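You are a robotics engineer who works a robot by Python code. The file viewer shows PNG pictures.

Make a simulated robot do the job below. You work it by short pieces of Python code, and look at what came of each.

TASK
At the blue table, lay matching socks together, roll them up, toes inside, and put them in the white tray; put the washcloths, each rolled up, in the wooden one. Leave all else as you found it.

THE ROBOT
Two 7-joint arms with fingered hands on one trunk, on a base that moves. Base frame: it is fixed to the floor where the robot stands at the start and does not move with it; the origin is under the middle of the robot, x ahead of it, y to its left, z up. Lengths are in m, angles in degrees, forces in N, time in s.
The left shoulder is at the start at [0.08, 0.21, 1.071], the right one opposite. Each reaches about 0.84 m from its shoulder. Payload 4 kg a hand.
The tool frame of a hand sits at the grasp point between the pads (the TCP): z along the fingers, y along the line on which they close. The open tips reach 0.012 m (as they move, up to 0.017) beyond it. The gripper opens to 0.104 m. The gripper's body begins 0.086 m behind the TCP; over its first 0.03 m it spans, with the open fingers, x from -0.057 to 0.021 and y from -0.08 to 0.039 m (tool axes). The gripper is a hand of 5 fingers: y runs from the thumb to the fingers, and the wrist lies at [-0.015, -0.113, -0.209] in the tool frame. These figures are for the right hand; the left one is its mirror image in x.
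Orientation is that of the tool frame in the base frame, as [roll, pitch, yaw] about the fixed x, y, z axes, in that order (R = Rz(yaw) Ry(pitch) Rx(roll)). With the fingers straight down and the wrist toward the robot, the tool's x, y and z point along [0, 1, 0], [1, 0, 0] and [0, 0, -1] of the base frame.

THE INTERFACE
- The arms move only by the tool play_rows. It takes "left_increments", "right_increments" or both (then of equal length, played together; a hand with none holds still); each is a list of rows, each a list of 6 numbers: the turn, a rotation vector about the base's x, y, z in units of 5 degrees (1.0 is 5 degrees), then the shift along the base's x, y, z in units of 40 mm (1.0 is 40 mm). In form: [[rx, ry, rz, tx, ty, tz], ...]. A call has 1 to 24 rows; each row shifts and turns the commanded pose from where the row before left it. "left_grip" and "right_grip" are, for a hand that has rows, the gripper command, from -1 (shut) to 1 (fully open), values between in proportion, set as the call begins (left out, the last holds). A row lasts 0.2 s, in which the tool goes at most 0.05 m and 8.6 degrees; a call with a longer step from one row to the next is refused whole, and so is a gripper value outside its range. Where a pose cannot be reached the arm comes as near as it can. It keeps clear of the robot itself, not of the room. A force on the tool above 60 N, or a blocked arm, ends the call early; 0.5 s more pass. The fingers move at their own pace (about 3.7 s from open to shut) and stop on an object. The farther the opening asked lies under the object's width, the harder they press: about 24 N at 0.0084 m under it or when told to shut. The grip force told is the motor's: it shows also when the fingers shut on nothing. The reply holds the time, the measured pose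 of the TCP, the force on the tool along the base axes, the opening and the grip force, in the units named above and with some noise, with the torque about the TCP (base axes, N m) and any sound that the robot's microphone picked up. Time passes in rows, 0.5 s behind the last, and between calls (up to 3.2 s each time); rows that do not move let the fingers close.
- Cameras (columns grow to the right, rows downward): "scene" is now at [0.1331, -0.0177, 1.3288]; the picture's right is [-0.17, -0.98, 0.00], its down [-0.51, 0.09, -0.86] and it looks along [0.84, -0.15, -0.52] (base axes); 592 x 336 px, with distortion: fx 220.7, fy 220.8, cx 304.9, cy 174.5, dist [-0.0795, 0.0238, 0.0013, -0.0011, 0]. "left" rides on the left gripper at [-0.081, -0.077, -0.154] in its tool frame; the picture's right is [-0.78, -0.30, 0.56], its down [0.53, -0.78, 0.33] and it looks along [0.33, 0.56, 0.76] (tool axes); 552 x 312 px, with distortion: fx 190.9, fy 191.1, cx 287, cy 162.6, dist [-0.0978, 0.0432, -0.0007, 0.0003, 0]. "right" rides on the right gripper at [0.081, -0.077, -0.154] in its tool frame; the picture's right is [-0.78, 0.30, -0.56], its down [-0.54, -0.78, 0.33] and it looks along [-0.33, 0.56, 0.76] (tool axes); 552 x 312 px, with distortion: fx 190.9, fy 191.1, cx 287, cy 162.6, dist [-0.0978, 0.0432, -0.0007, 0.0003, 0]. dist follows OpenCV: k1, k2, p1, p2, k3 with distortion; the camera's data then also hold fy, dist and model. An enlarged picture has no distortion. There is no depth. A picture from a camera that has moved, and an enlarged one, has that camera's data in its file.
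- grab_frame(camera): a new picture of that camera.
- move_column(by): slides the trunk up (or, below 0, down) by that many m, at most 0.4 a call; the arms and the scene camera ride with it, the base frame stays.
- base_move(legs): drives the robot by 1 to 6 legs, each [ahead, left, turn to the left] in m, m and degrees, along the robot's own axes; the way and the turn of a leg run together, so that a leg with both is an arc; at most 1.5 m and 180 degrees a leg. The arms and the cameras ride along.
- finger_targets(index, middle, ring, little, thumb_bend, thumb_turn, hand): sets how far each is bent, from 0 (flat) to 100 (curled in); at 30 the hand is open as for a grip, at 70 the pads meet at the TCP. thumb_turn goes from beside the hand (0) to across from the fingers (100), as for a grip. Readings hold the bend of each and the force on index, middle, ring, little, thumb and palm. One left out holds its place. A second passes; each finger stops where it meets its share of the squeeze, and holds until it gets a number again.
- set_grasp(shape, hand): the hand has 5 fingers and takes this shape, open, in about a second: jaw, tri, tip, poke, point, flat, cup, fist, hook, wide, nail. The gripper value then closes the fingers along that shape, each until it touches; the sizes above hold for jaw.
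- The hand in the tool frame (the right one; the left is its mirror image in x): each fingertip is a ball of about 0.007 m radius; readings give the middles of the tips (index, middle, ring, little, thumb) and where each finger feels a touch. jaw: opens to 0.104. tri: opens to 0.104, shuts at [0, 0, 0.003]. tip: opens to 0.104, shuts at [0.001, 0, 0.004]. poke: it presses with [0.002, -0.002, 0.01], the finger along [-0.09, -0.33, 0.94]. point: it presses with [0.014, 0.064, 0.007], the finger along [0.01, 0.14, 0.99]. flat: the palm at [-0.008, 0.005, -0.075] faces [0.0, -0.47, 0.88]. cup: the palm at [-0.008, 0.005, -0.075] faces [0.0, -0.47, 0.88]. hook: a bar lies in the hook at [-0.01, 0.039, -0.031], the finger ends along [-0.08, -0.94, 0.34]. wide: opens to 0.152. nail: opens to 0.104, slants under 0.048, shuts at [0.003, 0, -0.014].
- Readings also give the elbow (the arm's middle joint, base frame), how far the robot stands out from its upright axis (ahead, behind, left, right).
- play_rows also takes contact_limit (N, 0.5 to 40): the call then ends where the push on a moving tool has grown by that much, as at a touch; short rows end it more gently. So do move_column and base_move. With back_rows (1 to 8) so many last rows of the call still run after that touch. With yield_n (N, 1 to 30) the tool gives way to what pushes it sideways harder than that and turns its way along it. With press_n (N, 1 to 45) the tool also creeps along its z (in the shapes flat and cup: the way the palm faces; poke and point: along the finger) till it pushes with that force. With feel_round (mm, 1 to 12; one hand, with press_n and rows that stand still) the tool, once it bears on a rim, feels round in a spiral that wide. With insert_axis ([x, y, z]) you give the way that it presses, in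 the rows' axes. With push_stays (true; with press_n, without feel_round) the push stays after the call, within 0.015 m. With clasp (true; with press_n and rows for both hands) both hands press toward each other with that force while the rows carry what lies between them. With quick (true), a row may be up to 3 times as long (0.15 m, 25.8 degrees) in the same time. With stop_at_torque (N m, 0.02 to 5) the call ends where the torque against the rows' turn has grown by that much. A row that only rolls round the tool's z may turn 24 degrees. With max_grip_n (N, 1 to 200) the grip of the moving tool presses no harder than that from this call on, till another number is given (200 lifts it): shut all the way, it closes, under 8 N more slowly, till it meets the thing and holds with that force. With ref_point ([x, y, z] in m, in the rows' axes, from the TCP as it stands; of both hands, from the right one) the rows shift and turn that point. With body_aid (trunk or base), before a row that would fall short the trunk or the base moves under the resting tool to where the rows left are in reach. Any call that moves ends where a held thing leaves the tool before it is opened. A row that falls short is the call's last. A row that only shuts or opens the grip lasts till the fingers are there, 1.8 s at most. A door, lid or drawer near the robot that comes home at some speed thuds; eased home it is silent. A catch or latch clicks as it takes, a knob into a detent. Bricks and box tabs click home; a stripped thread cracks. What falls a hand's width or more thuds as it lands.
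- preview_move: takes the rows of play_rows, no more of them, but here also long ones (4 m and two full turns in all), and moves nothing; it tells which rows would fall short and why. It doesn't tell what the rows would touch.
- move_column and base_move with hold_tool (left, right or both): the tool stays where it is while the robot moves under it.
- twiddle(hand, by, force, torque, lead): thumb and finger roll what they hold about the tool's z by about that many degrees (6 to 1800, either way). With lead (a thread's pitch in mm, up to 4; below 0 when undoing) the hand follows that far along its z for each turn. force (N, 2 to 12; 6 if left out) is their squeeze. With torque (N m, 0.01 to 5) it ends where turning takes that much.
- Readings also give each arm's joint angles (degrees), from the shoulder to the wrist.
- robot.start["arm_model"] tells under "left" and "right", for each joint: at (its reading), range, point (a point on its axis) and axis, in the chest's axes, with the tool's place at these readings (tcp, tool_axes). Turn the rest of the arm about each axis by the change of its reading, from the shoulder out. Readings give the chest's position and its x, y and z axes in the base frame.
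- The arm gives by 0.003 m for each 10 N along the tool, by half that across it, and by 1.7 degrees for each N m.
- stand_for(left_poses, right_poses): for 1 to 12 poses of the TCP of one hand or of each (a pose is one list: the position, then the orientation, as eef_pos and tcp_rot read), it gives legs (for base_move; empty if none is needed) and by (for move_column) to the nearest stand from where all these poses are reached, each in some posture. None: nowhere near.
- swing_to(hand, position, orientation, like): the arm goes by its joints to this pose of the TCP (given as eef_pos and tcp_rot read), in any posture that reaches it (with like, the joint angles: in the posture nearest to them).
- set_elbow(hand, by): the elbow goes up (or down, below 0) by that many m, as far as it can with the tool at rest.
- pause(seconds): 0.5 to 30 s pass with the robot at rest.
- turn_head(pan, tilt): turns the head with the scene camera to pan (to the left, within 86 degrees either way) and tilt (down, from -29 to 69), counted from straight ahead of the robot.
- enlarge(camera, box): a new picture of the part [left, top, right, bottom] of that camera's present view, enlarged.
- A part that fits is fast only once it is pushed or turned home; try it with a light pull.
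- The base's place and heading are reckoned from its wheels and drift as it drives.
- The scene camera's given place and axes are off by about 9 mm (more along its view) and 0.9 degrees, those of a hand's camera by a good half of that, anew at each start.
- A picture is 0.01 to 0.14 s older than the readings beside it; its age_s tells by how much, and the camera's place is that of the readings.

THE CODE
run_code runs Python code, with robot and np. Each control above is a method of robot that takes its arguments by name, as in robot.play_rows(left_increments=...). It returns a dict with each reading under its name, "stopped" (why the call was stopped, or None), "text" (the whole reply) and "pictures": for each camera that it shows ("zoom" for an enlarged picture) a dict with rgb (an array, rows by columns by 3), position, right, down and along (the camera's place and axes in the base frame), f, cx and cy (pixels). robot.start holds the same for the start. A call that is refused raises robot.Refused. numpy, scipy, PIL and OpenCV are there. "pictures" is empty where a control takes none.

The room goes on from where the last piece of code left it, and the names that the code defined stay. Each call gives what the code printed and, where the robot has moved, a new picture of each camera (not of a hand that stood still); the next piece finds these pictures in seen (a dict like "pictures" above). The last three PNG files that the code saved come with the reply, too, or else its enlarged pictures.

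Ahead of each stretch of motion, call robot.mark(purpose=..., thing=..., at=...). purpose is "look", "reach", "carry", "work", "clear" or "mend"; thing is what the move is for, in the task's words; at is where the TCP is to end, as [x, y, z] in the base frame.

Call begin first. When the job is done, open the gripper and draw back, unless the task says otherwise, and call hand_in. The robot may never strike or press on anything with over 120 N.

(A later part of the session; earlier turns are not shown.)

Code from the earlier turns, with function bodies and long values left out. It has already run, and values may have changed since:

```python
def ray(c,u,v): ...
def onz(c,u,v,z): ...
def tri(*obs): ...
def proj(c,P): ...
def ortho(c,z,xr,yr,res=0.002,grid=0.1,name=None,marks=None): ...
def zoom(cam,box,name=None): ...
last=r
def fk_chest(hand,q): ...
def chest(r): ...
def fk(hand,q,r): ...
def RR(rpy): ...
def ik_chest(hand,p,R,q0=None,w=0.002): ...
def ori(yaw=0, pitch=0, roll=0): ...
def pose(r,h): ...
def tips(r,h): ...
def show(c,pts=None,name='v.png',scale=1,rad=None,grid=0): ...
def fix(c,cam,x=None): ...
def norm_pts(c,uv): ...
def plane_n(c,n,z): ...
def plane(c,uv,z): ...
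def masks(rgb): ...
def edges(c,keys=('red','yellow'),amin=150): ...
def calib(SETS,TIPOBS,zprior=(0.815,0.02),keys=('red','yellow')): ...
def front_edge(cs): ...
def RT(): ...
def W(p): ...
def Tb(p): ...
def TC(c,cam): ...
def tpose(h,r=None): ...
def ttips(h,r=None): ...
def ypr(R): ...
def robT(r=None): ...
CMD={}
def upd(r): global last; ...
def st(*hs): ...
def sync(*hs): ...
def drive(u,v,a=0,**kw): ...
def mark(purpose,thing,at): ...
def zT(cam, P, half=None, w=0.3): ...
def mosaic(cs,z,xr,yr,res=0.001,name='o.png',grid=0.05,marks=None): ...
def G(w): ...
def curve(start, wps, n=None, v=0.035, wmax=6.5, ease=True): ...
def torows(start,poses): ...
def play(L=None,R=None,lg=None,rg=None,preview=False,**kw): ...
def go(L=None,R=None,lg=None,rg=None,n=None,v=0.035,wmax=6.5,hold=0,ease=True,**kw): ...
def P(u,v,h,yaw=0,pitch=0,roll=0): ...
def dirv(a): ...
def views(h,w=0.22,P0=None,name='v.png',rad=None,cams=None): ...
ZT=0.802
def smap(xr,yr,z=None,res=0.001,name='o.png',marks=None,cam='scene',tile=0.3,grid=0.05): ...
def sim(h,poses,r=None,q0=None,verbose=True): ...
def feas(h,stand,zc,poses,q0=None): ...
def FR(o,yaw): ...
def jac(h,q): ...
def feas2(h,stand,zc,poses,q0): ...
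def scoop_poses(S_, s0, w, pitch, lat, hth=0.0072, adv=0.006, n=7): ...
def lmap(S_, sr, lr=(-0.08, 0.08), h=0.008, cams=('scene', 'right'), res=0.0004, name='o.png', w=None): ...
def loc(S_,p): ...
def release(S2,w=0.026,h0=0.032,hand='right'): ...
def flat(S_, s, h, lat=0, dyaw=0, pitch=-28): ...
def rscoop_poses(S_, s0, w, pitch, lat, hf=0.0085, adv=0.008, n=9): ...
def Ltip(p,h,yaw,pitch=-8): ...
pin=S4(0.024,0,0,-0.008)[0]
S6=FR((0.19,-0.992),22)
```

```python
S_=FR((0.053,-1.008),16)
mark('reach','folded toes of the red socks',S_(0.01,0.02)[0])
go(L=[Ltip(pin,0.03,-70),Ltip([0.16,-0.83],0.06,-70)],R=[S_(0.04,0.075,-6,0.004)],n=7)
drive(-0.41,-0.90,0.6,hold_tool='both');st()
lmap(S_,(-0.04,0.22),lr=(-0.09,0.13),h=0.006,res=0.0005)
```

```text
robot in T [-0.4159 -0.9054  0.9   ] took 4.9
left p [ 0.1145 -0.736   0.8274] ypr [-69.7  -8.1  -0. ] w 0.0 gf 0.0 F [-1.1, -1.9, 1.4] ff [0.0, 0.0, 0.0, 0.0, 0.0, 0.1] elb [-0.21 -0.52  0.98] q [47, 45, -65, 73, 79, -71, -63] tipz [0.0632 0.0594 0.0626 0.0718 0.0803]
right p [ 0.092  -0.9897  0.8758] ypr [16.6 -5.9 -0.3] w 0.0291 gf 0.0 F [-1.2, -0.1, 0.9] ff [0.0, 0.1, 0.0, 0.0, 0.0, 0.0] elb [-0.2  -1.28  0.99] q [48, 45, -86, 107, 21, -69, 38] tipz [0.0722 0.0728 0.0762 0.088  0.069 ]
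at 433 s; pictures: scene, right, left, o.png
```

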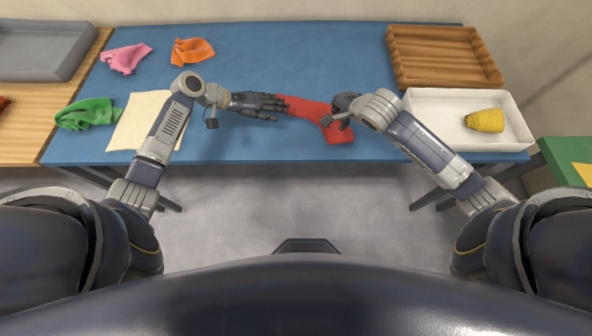

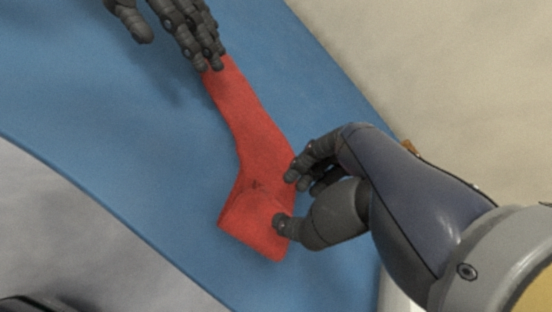

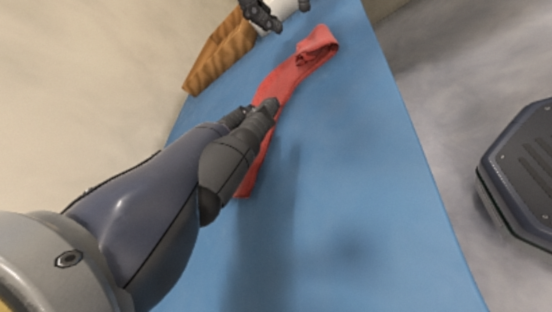

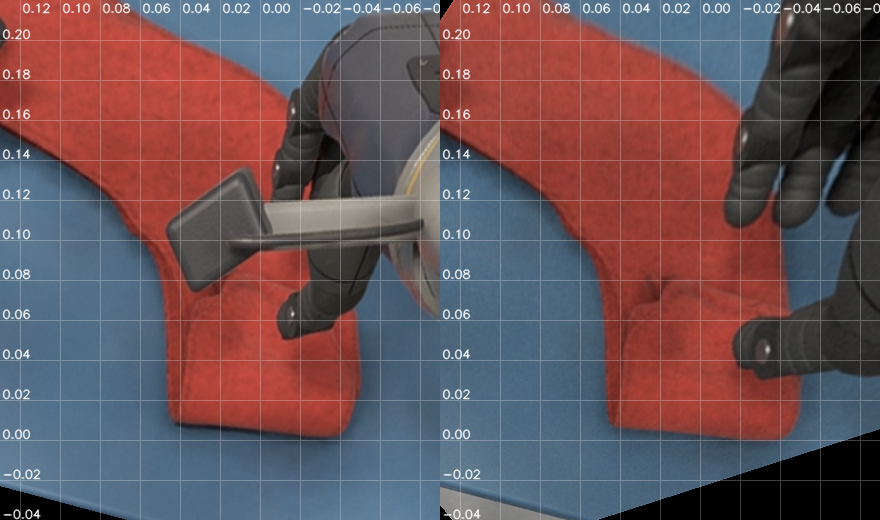

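```python
ps=scoop_poses(S_,0.003,0.026,-17,0.001,hth=0.0088,adv=0.006,n=7)
go(R=[S_(0.0,0.05,-17,0.001),S_(0.004,0.032,-17,0.001),ps[0]],rg=G(0.026),n=8);st('right')
mark('work','red socks',S_(0.066,0.028)[0])
play(R=ps[1:],rg=-1,max_grip_n=10);st('right')
views('right',name='v1.png',w=0.16,cams=('left','right'))
hp=S_(0.062,0,0,0.036)[0]
go(R=[S_(0.022,0.032,-4,0.001,1),S_(0.044,0.042,21,0.003,3),S_(0.068,0.028,45,0.005,6)],L=[Ltip(S_(0.10,0,0,0.11)[0],0.065,-72),Ltip(S_(0.062,0,0,0.065)[0],0.06,-72)],n=11);st()
views('right',name='v2.png',w=0.18,cams=('left','right'))
views('right',name='v3.png',w=0.18,cams=('scene','left'),rad=0.007);
```

```text
right p [ 0.0623 -1.0045  0.8209] ypr [ 16.1 -17.   -0.1] w 0.0267 gf 0.1 F [-2.0, 0.8, 0.4] ff [0.1, 0.0, 0.0, 0.0, 0.0, 0.0] elb [-0.31 -1.28  0.95] q [77, 33, -114, 109, -1, -48, 40] tipz [0.0209 0.021  0.0247 0.0369 0.01  ]
right p [ 0.0682 -1.0028  0.8181] ypr [ 16.1 -17.1  -0.1] w 0.0 gf 9.8 F [-1.7, -1.6, 0.8] ff [0.0, 0.0, 0.0, 0.0, 0.0, 0.0] elb [-0.3  -1.28  0.95] q [75, 33, -112, 108, -1, -47, 40] tipz [0.0128 0.0129 0.0155 0.029  0.011 ]
left p [ 0.0532 -0.8342  0.8279] ypr [-72.1  -8.   -0.1] w 0.0 gf 0.2 F [0.2, -0.1, 1.5] ff [0.1, 0.1, 0.1, 0.0, 0.1, 0.0] elb [-0.23 -0.55  0.95] q [47, 37, -72, 89, 68, -68, -48] tipz [0.0636 0.0597 0.0629 0.0721 0.0808]
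right p [ 0.1167 -0.9845  0.8313] ypr [22.2 45.   0.1] w 0.0 gf 10.2 F [-0.7, -0.3, 1.9] ff [0.1, 0.0, 0.0, 0.0, 0.1, 0.1] elb [-0.06 -1.15  1.07] q [6, 67, -70, 42, 62, -93, 11] tipz [0.0248 0.0237 0.0278 0.0368 0.0292]
at 446 s; pictures: scene, right, left, v1.png, v2.png, v3.png
```

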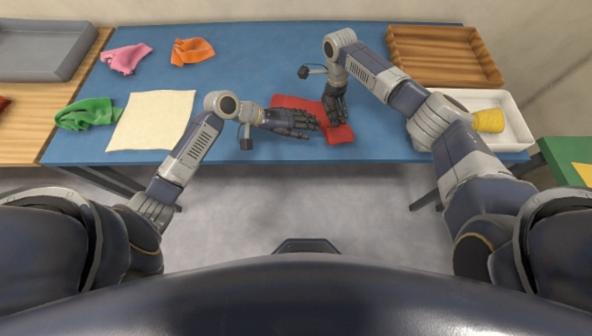

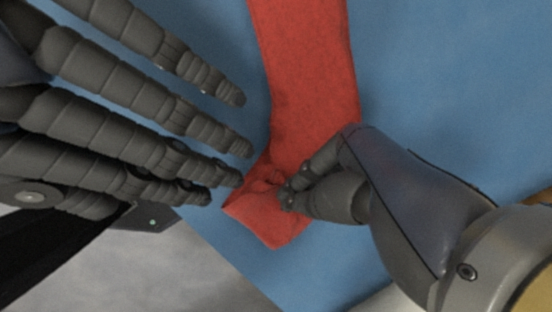

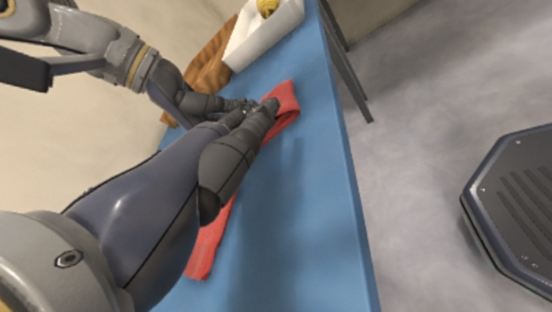

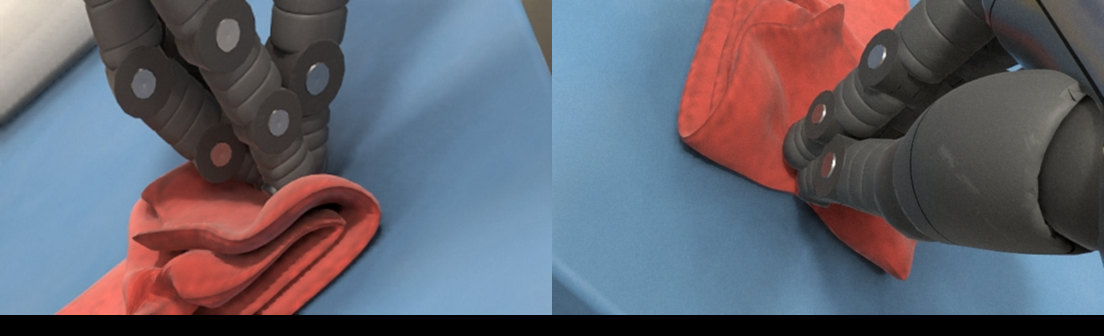

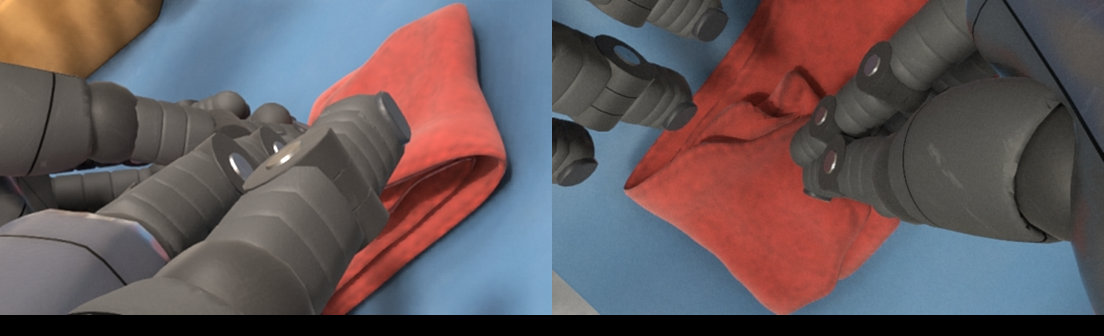

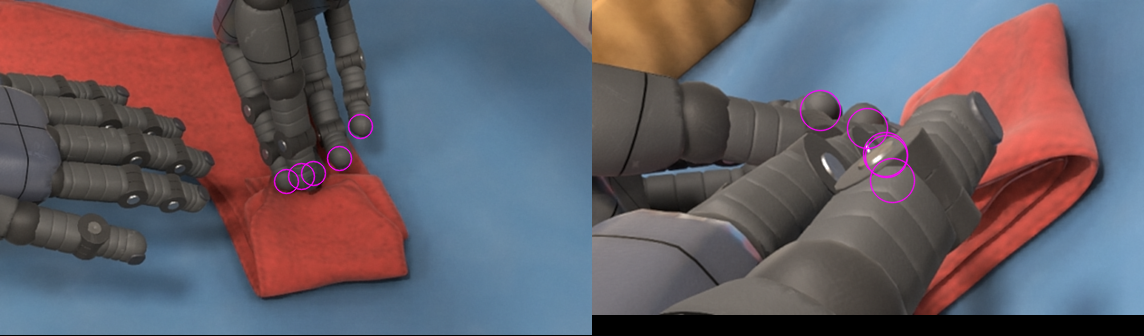

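```python
ps=scoop_poses(S_,0.003,0.034,-20,0.001,hth=0.0062,adv=0.010,n=8)
mark('mend','folded toes of the red socks',ps[0][0])
go(R=[S_(0.06,0.055,25,0.003,3),S_(0.02,0.058,-8,0.001),S_(0.002,0.046,-20,0.001),S_(0.007,0.03,-20,0.001),ps[0]],L=[Ltip(S_(0.075,0,0,0.085)[0],0.06,-72)],rg=G(0.034),n=16);st('right')
views('right',name='v1.png',w=0.16,cams=('scene','right'))
play(R=ps[1:],rg=-1,max_grip_n=10);st('right');print(last['right_fingertips'])
views('right',name='v2.png',w=0.16,cams=('left','right'));
```

```text
right p [ 0.0651 -1.0035  0.8214] ypr [ 15.9 -20.    0.2] w 0.0312 gf 0.1 F [-0.5, 0.5, 1.8] ff [0.0, 0.0, 0.1, 0.1, 0.7, 0.0] elb [-0.32 -1.28  0.95] q [80, 32, -117, 109, -5, -44, 41] tipz [0.0241 0.024  0.0269 0.04   0.0084]
right p [ 0.0752 -1.0007  0.8174] ypr [ 15.9 -20.2   0.2] w 0.0 gf 10.0 F [-1.0, 0.9, 4.0] ff [0.0, 0.1, 0.1, 0.1, 0.0, 0.0] elb [-0.31 -1.27  0.95] q [78, 31, -114, 106, -5, -43, 40] tipz [0.0121 0.0127 0.0145 0.0274 0.0081]
[[0.0059, 0.0035, 0.0048], [-0.0107, 0.0032, 0.004], [-0.0272, 0.0001, 0.0009], [-0.0419, 0.0019, -0.0122], [0.0, -0.0099, 0.0041]]
at 453 s; pictures: scene, right, left, v1.png, v2.png
```

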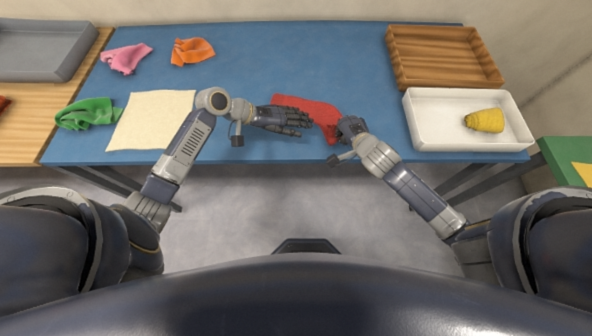

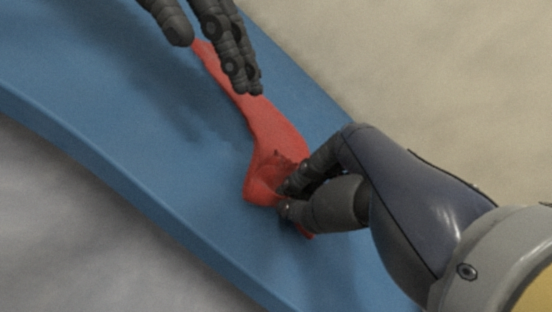

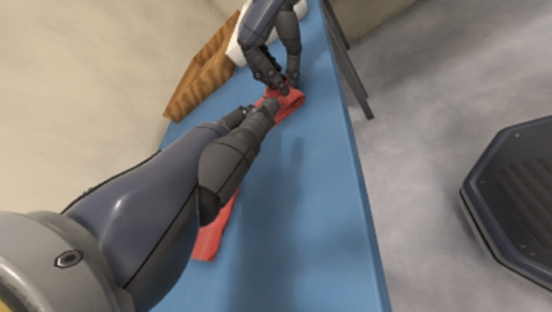

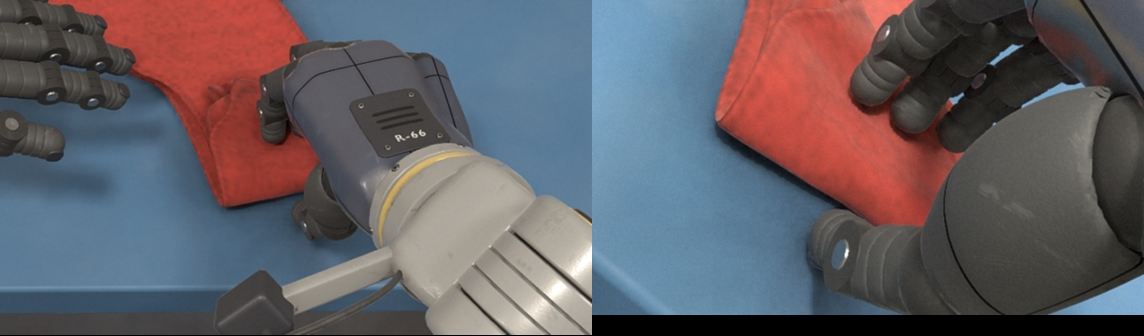

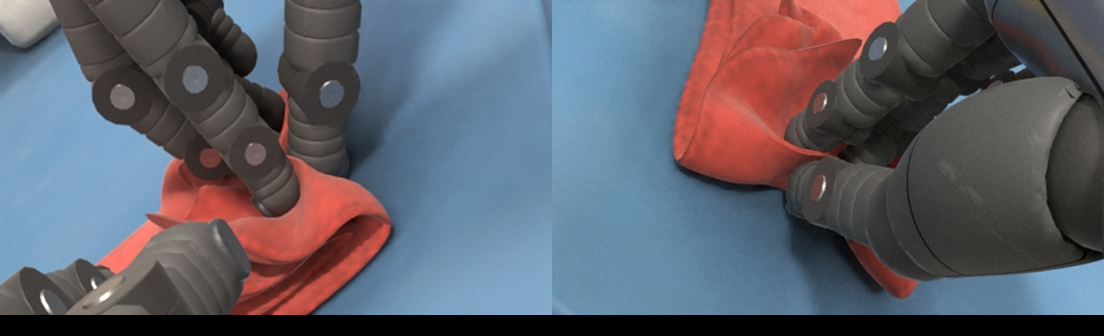

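```python
mark('work','red socks',S_(0.07,0.028)[0])
go(R=[S_(0.028,0.03,-6,0.001,1),S_(0.046,0.042,19,0.003,3)],n=7);st('right')
views('right',name='v2.png',w=0.16,cams=('left','right'),P0=S_(0.04,0.025)[0]);views('right',name='v3.png',w=0.16,cams=('scene',),P0=S_(0.04,0.025)[0]);
```

```text
right p [ 0.0957 -0.9932  0.8444] ypr [18.9 18.9  0.2] w 0.0 gf 10.5 F [-1.6, -0.7, 0.4] ff [0.0, 0.1, 0.0, 0.0, 0.1, 0.1] elb [-0.13 -1.25  1.02] q [31, 55, -76, 84, 45, -82, 28] tipz [0.0379 0.0382 0.0428 0.0532 0.0412]
at 455 s; pictures: scene, right, v2.png, v3.png
```

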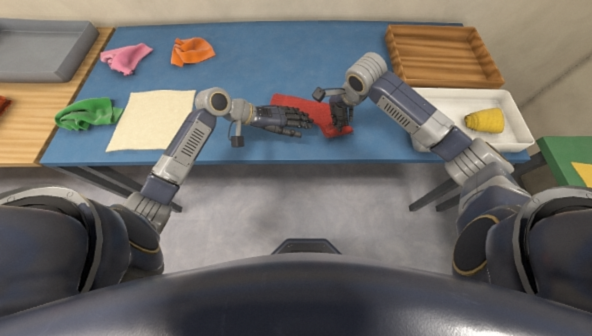

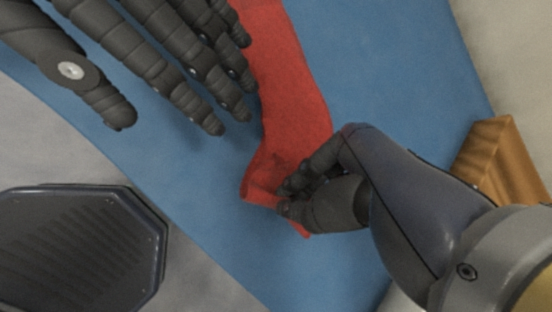

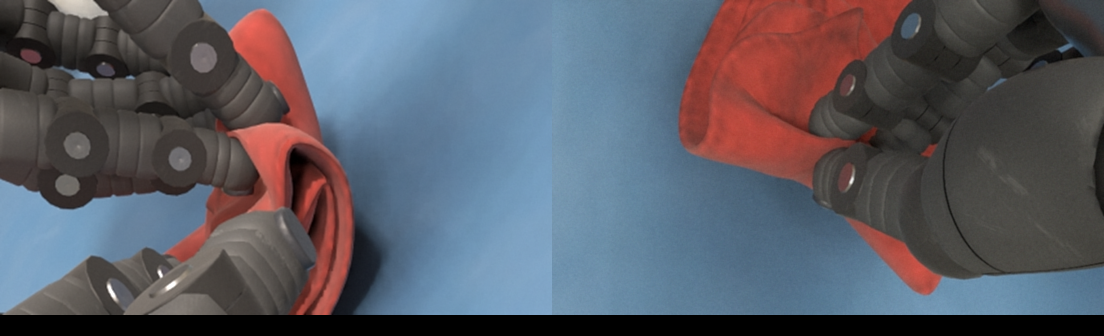

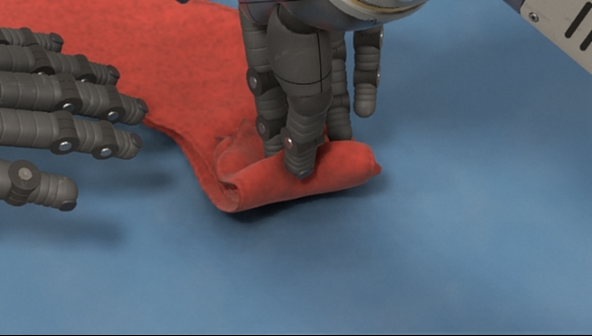

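```python
go(R=[S_(0.063,0.039,34,0.004,5),S_(0.078,0.028,45,0.005,6)],L=[Ltip(S_(0.07,0,0,0.05)[0],0.055,-72)],n=6);st()
views('right',name='v2.png',w=0.16,cams=('scene','right'),P0=S_(0.06,0.02,0,0.015)[0])
lmap(S_,(-0.02,0.14),lr=(-0.07,0.09),h=0.015,res=0.0004)
```

```text
left p [ 0.0651 -0.8467  0.8229] ypr [-72.1  -8.   -0.1] w 0.0 gf 0.0 F [0.5, -0.4, 0.4] ff [0.0, 0.1, 0.0, 0.0, 0.1, 0.0] elb [-0.22 -0.56  0.96] q [42, 38, -71, 86, 68, -66, -48] tipz [0.0586 0.0547 0.0579 0.0671 0.0758]
right p [ 0.1265 -0.9822  0.8309] ypr [22.3 44.8  0.3] w 0.0 gf 10.1 F [-1.6, -0.8, 1.2] ff [0.0, 0.0, 0.0, 0.0, 0.0, 0.0] elb [-0.05 -1.14  1.08] q [4, 68, -69, 37, 62, -92, 9] tipz [0.0243 0.0246 0.0297 0.0361 0.032 ]
at 457 s; pictures: scene, right, left, v2.png, o.png
```

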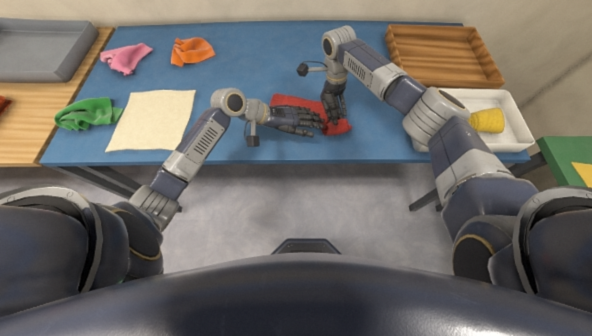

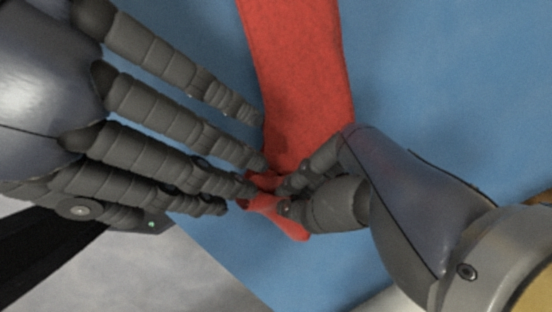

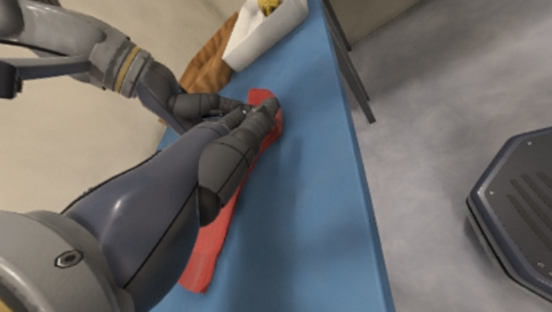

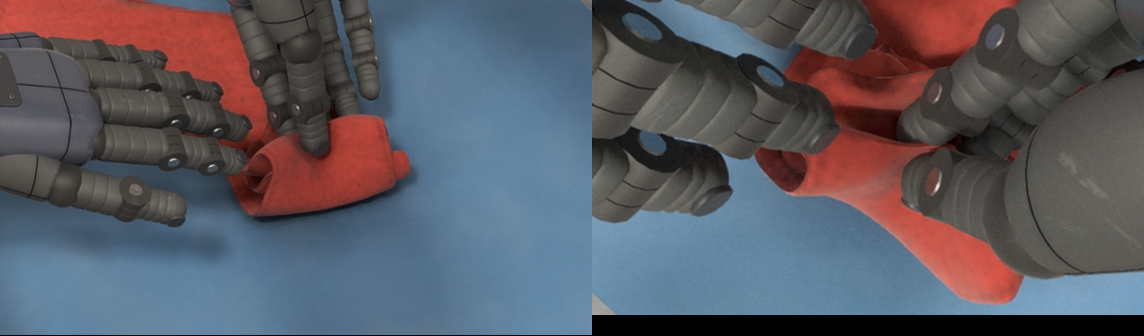

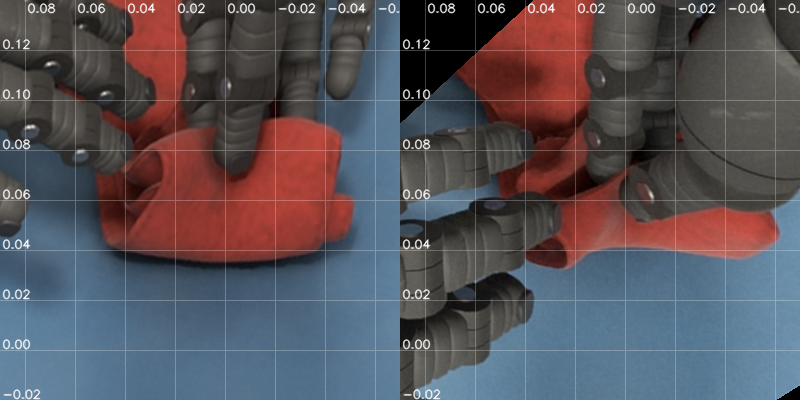

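```python
go(L=[Ltip(S_(0.058,0,0,0.032)[0],0.048,-72),Ltip(S_(0.065,0,0,0.03)[0],0.024,-72)],n=5);st('left')
views('right',name='v1.png',w=0.16,cams=('scene','right'),P0=S_(0.06,0.02,0,0.015)[0])
S2=FR(CMD['right'][0],22)
release(S2,0.022,0.028)
mark('reach','roll of red socks',S_(0.05,0.02)[0])
go(R=[S2(0.012,0.07,12,-0.004),S2(-0.02,0.07,-8,-0.006,-2),S2(-0.036,0.054,-18,-0.007,-3)],rg=G(0.034),n=8);st()
views('right',name='v2.png',w=0.16,cams=('scene','right'),P0=S_(0.06,0.02,0,0.015)[0])
lmap(S_,(-0.02,0.14),lr=(-0.07,0.09),h=0.012,res=0.0004)
```

```text
left p [ 0.066  -0.8675  0.792 ] ypr [-72.1  -8.1  -0. ] w 0.0 gf 0.0 F [-0.8, -1.8, 1.3] ff [0.0, 0.0, 0.0, 0.1, 0.1, 0.1] elb [-0.22 -0.57  0.95] q [39, 36, -72, 81, 66, -61, -50] tipz [0.0278 0.0248 0.0272 0.0364 0.0449]
left p [ 0.0663 -0.8675  0.7916] ypr [-72.1  -8.   -0.1] w 0.0 gf 0.1 F [0.2, -1.6, 0.6] ff [0.0, 0.1, 0.1, 0.0, 0.0, 0.0] elb [-0.22 -0.57  0.95] q [38, 36, -72, 81, 67, -60, -50] tipz [0.0273 0.0239 0.0266 0.0358 0.0445]
right p [ 0.0956 -1.0022  0.8567] ypr [ 19.  -18.3   0.1] w 0.0347 gf 0.2 F [1.0, 0.2, 0.1] ff [0.0, 0.0, 0.0, 0.0, 0.1, 0.1] elb [-0.28 -1.27  0.95] q [67, 34, -99, 108, 10, -49, 30] tipz [0.0582 0.0574 0.0627 0.0754 0.044 ]
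at 462 s; pictures: scene, right, left, v1.png, v2.png, o.png
```

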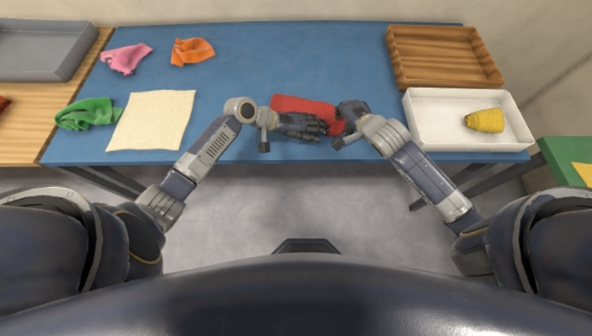

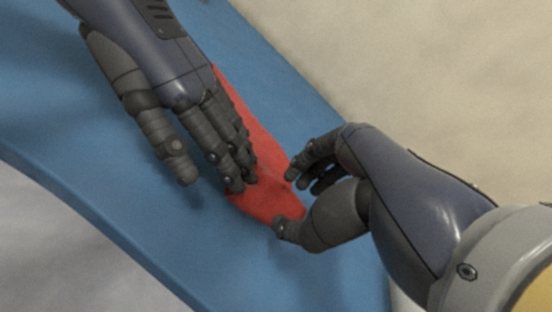

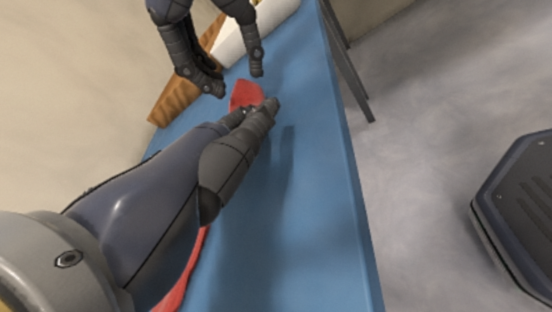

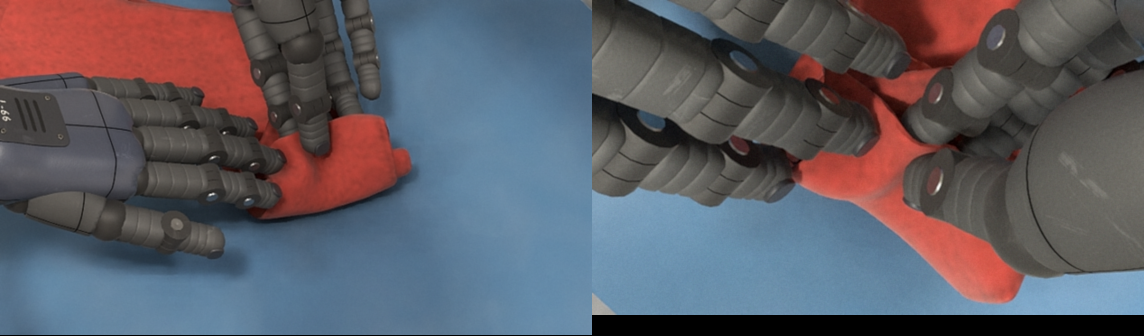

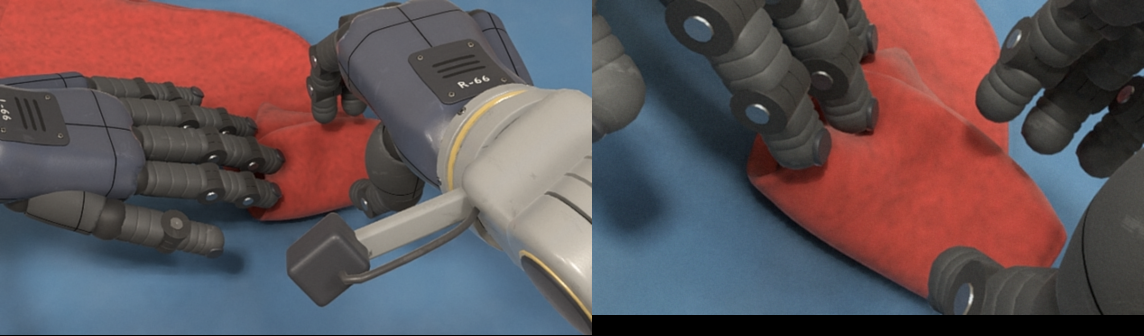

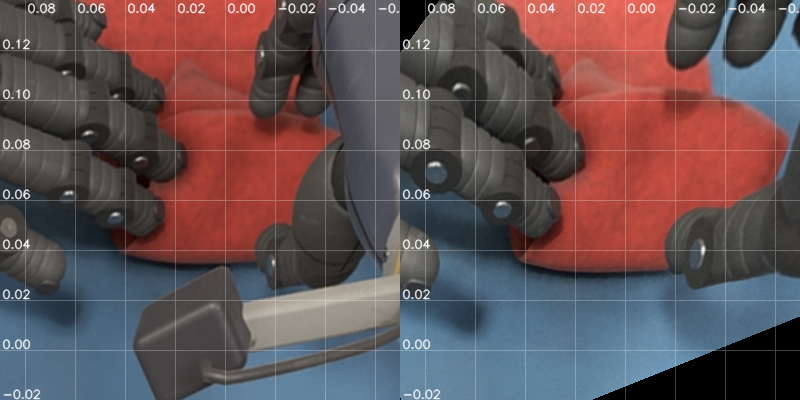

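```python
ps=scoop_poses(S_,0.032,0.058,-12,-0.001,hth=0.0072,adv=0.004,n=11)
go(R=[(ps[0][0]+[0,0,0.02],ps[0][1]),ps[0]],rg=G(0.058),n=6);st('right')
views('right',name='v1.png',w=0.16,cams=('scene','right'))
mark('work','red socks',S_(0.095,0.032)[0])
lp=[CMD['left']]*2+curve(CMD['left'],[Ltip(S_(0.068,0,0,0.045)[0],0.05,-72),Ltip(S_(0.09,0,0,0.075)[0],0.065,-72)],n=9)
play(R=ps[1:],L=lp,rg=G(0.008),max_grip_n=5);st()
views('right',name='v2.png',w=0.16,cams=('left','right'));
```

```text
right p [ 0.1065 -0.9943  0.8211] ypr [ 15.8 -12.1   0.3] w 0.0568 gf 0.1 F [0.0, -0.3, 3.6] ff [0.0, 0.1, 0.1, 0.0, 0.0, 0.0] elb [-0.25 -1.26  0.95] q [56, 33, -92, 100, 9, -54, 32] tipz [0.023  0.0229 0.0271 0.0389 0.0087]
left p [ 0.077  -0.8173  0.8333] ypr [-72.1  -8.    0. ] w 0.0 gf 0.0 F [-0.1, -2.0, -0.8] ff [0.0, 0.0, 0.1, 0.0, 0.0, 0.1] elb [-0.22 -0.54  0.97] q [44, 41, -69, 84, 72, -68, -51] tipz [0.0689 0.0656 0.0683 0.0776 0.0862]
right p [ 0.1097 -0.993   0.8173] ypr [ 15.9 -12.3   0.2] w 0.0059 gf 0.6 F [-2.4, -0.9, 10.0] ff [0.0, 0.1, 0.0, 0.1, 0.0, 0.0] elb [-0.25 -1.25  0.95] q [56, 33, -92, 99, 9, -53, 33] tipz [0.0129 0.0143 0.0143 0.028  0.0096]
at 468 s; pictures: scene, right, left, v1.png, v2.png
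```

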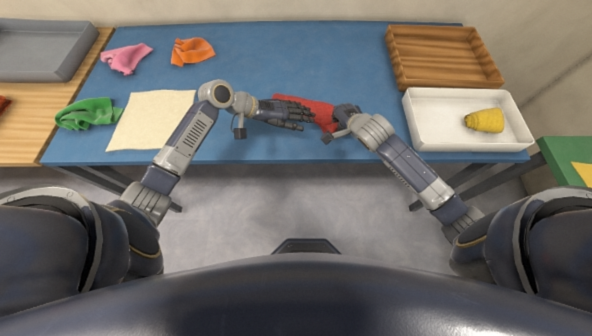

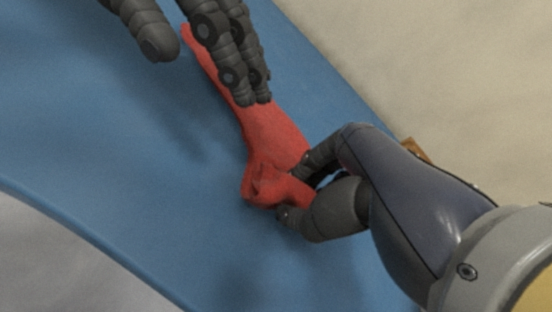

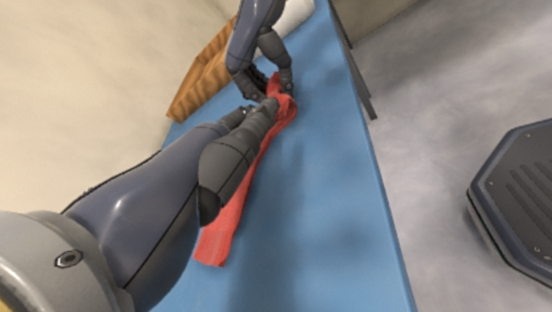

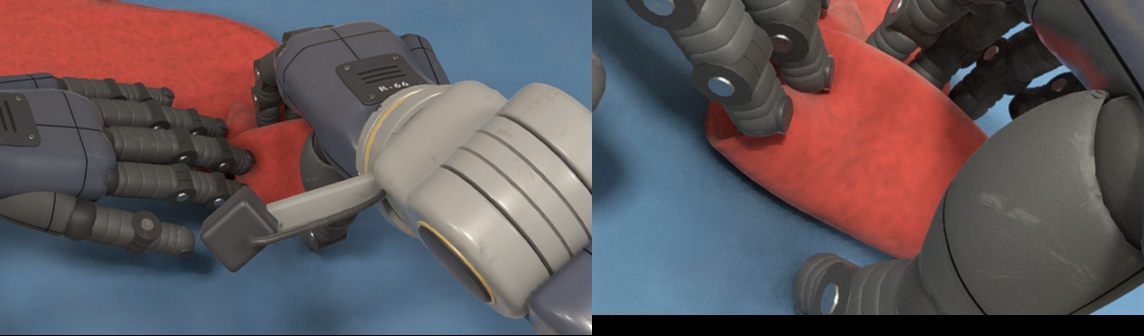

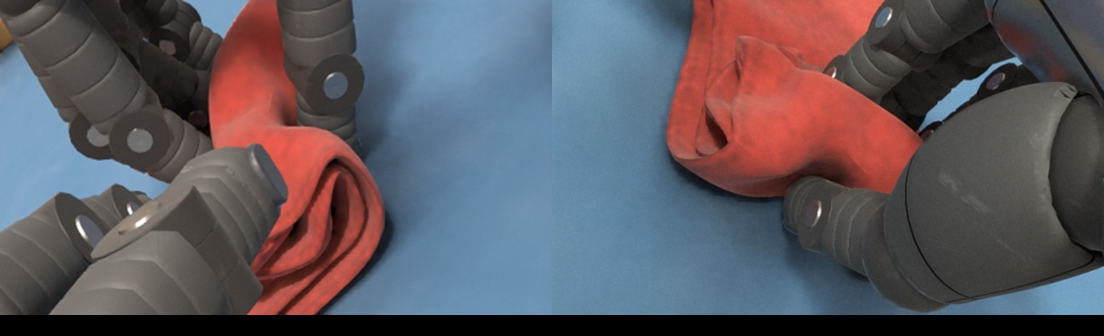

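```python
go(R=[S_(0.066,0.03,2,0.0,2),S_(0.086,0.042,26,0.003,8),S_(0.112,0.03,50,0.008,13)],L=[Ltip(S_(0.095,0,0,0.07)[0],0.066,-62)],n=12);st()
views('right',name='v2.png',w=0.16,cams=('scene','right'),P0=S_(0.10,0.02,0,0.015)[0])
lmap(S_,(0.02,0.18),lr=(-0.07,0.09),h=0.015,res=0.0004)
```

```text
left p [ 0.0683 -0.829   0.8339] ypr [-61.9  -8.2   0.2] w 0.0 gf 0.0 F [0.1, 0.2, 0.1] ff [0.0, 0.1, 0.0, 0.0, 0.0, 0.0] elb [-0.24 -0.55  0.95] q [48, 35, -72, 92, 60, -64, -38] tipz [0.0698 0.0666 0.0694 0.0786 0.0868]
right p [ 0.1557 -0.97    0.8336] ypr [28.5 48.1 -0.3] w 0.0055 gf 0.5 F [-1.5, 0.5, 1.1] ff [0.0, 0.1, 0.1, 0.0, 0.0, 0.1] elb [-0.05 -1.05  1.12] q [-14, 76, -66, 3, 63, -88, -11] tipz [0.0223 0.0224 0.0283 0.0357 0.04  ]
at 471 s; pictures: scene, right, left, v2.png, o.png
```

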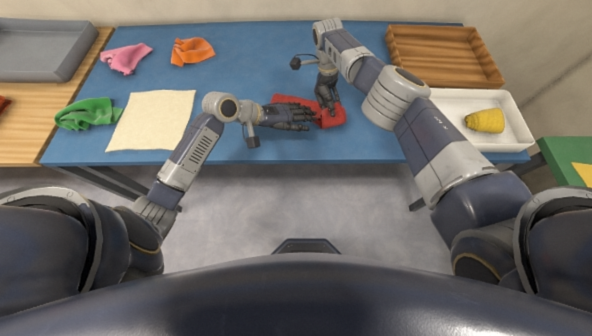

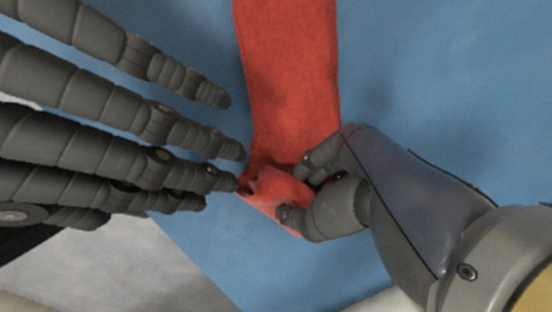

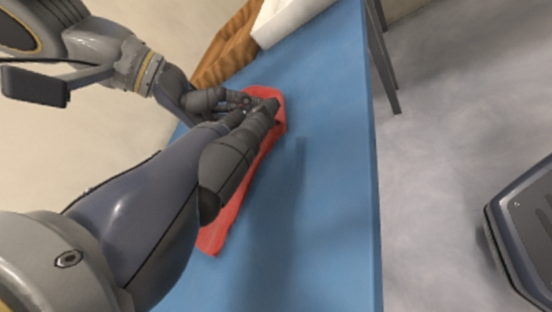

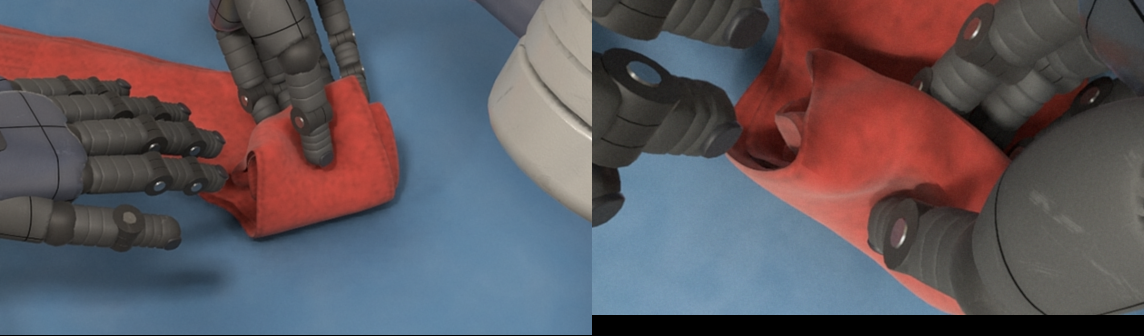

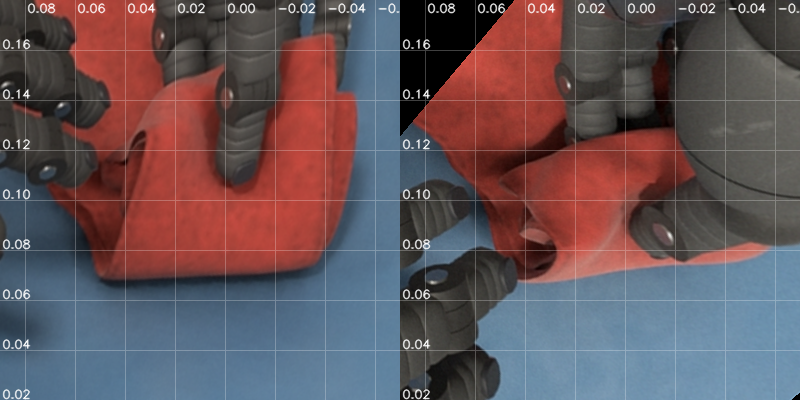

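```python
drive(-0.29,-0.88,0.6,hold_tool='both');st()
go(L=[Ltip(S_(0.098,0,0,0.04)[0],0.062,-62),Ltip(S_(0.108,0,0,0.034)[0],0.04,-62)],n=5);st('left')
views('right',name='v1.png',w=0.18,cams=('scene','right'),P0=S_(0.10,0.02,0,0.015)[0])
S2=FR(CMD['right'][0],29)
mark('clear','red socks',S2(0.03,0.06)[0])
release(S2,0.028,0.031)
mark('reach','roll of red socks',S_(0.08,0.02)[0])
go(R=[S2(0.012,0.078,12,-0.004),S2(-0.022,0.078,-8,-0.006,-3),S2(-0.042,0.062,-15,-0.007,-5)],rg=G(0.044),n=8);st()
views('right',name='v2.png',w=0.18,cams=('scene','right'),P0=S_(0.10,0.02,0,0.015)[0])
lmap(S_,(0.03,0.25),lr=(-0.07,0.13),h=0.012,res=0.0005)
```

```text
robot in T [-0.2901 -0.8773  0.8   ] took 3.4
left p [ 0.065  -0.8286  0.8344] ypr [-62.2  -8.2   0.2] w 0.0 gf 0.0 F [-0.1, -0.9, -0.1] ff [0.0, 0.0, 0.0, 0.1, 0.1, 0.0] elb [-0.23 -0.55  0.92] q [89, 22, -112, 116, 44, -68, -33] tipz [0.0703 0.0671 0.0699 0.0791 0.0873]
right p [ 0.1504 -0.9712  0.8343] ypr [28.6 48.1 -0.3] w 0.0055 gf 0.3 F [-0.2, 1.2, -0.3] ff [0.0, 0.0, 0.0, 0.0, 0.1, 0.0] elb [ 0.03 -1.17  1.04] q [17, 59, -73, 68, 58, -102, 18] tipz [0.023  0.0231 0.029  0.0364 0.0407]
left p [ 0.0913 -0.8602  0.8076] ypr [-62.3  -8.2   0.2] w 0.0 gf 0.1 F [-1.1, -0.8, 0.9] ff [0.1, 0.1, 0.0, 0.0, 0.0, 0.1] elb [-0.22 -0.6   0.91] q [78, 12, -101, 107, 38, -68, -38] tipz [0.0435 0.0403 0.0431 0.0523 0.0605]
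left p [ 0.0911 -0.8607  0.8068] ypr [-62.2  -8.1   0.2] w 0.0 gf 0.0 F [-1.3, -0.8, 0.2] ff [0.0, 0.1, 0.0, 0.0, 0.0, 0.0] elb [-0.22 -0.6   0.91] q [77, 12, -101, 107, 38, -68, -38] tipz [0.0426 0.0393 0.0421 0.0514 0.0596]
right p [ 0.1178 -0.9977  0.8642] ypr [ 24.  -15.4  -0.1] w 0.0417 gf 0.1 F [-0.1, 1.0, 1.2] ff [0.0, 0.1, 0.0, 0.0, 0.0, 0.0] elb [-0.25 -1.27  0.97] q [98, 37, -124, 125, 14, -50, 21] tipz [0.0664 0.0657 0.0698 0.0821 0.0516]
at 479 s; pictures: scene, right, left, v1.png, v2.png, o.png
```

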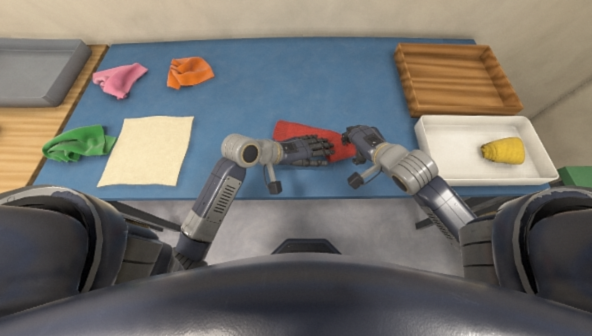

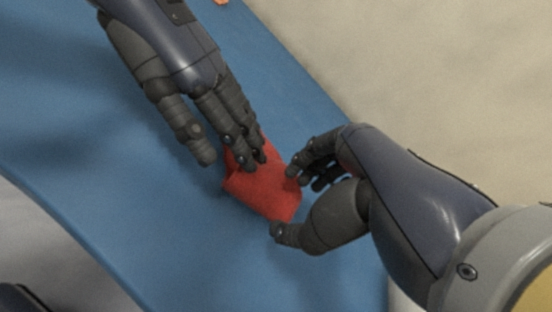

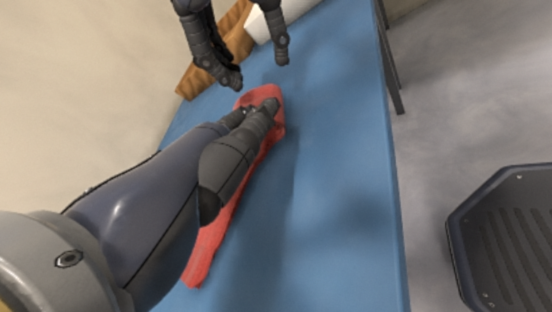

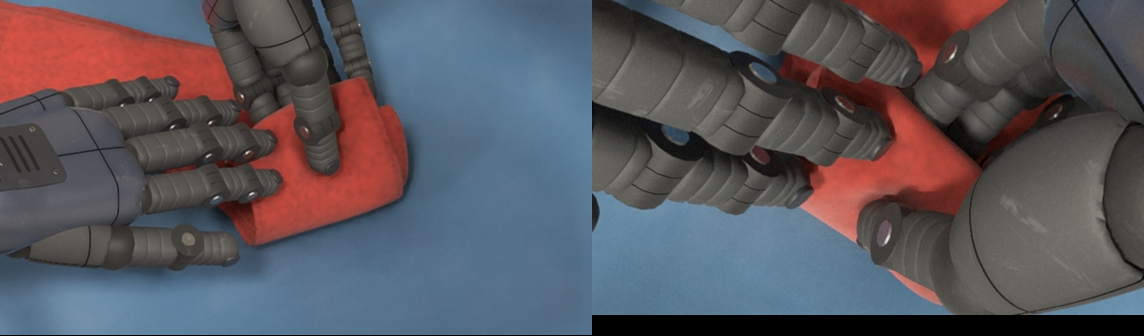

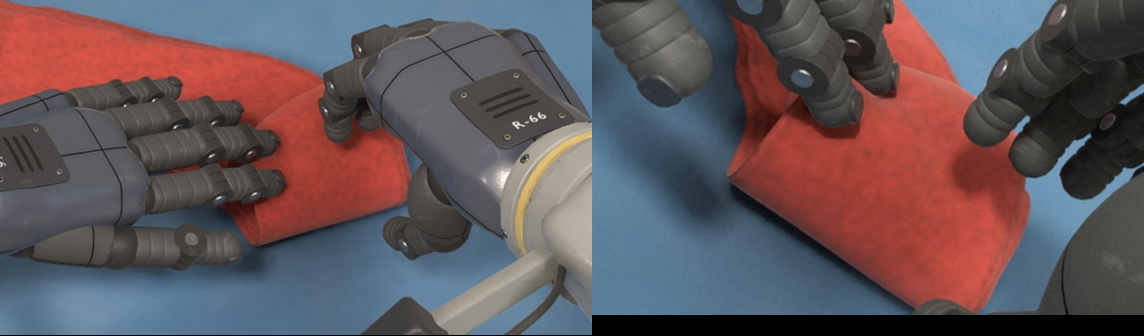

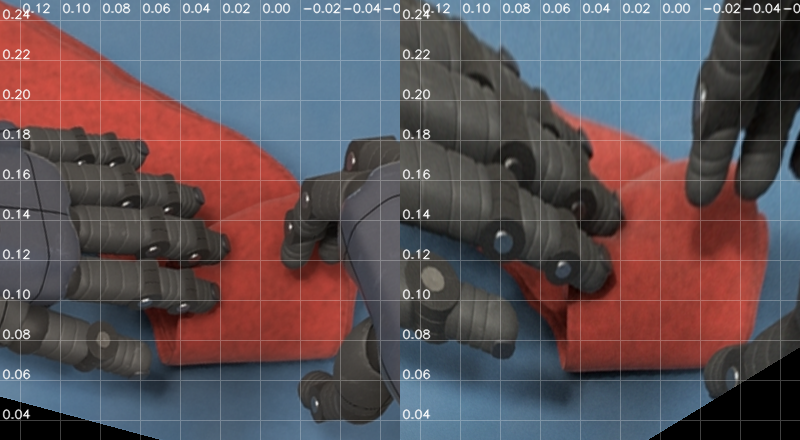

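```python
S3=FR(S_(0.067,0,0,0.006)[0],21)
ps=scoop_poses(S3,0.0,0.044,-14,0.0,hth=0.0078,adv=0.008,n=9)
go(R=[S3(0.01,0.038,-14),ps[0]],rg=G(0.044),n=5);st('right')
mark('work','red socks',S_(0.165,0.034,45,0.035)[0])
lp=[CMD['left']]*1+curve(CMD['left'],[Ltip(S_(0.10,0,0,0.06)[0],0.07,-60),Ltip([0.13,-0.72],0.12,-45)],n=8)
play(R=ps[1:],L=lp,rg=-1,max_grip_n=7);st()
views('right',name='v1.png',w=0.18,cams=('scene','right'))
go(R=[S_(0.10,0.04,-4,0.006,10),S_(0.132,0.058,21,0.017,25),S_(0.163,0.033,45,0.037,40)],L=[Ltip([0.16,-0.58],0.15,-30)],n=13);st('right')
views('right',name='v2.png',w=0.2,cams=('scene','right'),P0=S_(0.15,0.02,0,0.03)[0]);
```

```text
right p [ 0.1313 -0.9777  0.8212] ypr [ 21.1 -14.3  -0.2] w 0.0419 gf 0.1 F [-1.4, 1.0, 2.1] ff [0.0, 0.1, 0.0, 0.1, 0.1, 0.0] elb [-0.22 -1.26  0.96] q [90, 34, -127, 117, 2, -48, 32] tipz [0.0228 0.0222 0.0263 0.0387 0.0092]
off right 0.0052 0.5
left p [ 0.05   -0.6541  0.8868] ypr [-45.1  -8.   -0.1] w 0.0 gf 0.0 F [0.6, -2.1, 1.0] ff [0.0, 0.0, 0.1, 0.1, 0.1, 0.0] elb [-0.3  -0.39  1.11] q [102, 72, -114, 125, 80, -40, -28] tipz [0.1225 0.1181 0.1218 0.131  0.1397]
right p [ 0.1391 -0.9733  0.82  ] ypr [ 21.  -14.5   0. ] w 0.0039 gf 7.1 F [0.9, 0.5, 11.5] ff [0.0, 0.0, 0.0, 0.0, 0.0, 0.0] elb [-0.22 -1.26  0.95] q [88, 33, -124, 115, 3, -48, 31] tipz [0.0162 0.0169 0.0182 0.0317 0.0107]
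right p [ 0.1993 -0.9264  0.8358] ypr [56.  44.9  0.3] w 0.0028 gf 6.7 F [-0.2, 0.3, 0.6] ff [0.0, 0.1, 0.0, 0.0, 0.0, 0.1] elb [ 0.06 -1.12  1.08] q [4, 67, -77, 54, 63, -94, -7] tipz [0.024  0.0227 0.031  0.0385 0.0392]
at 487 s; pictures: scene, right, left, v1.png, v2.png
```

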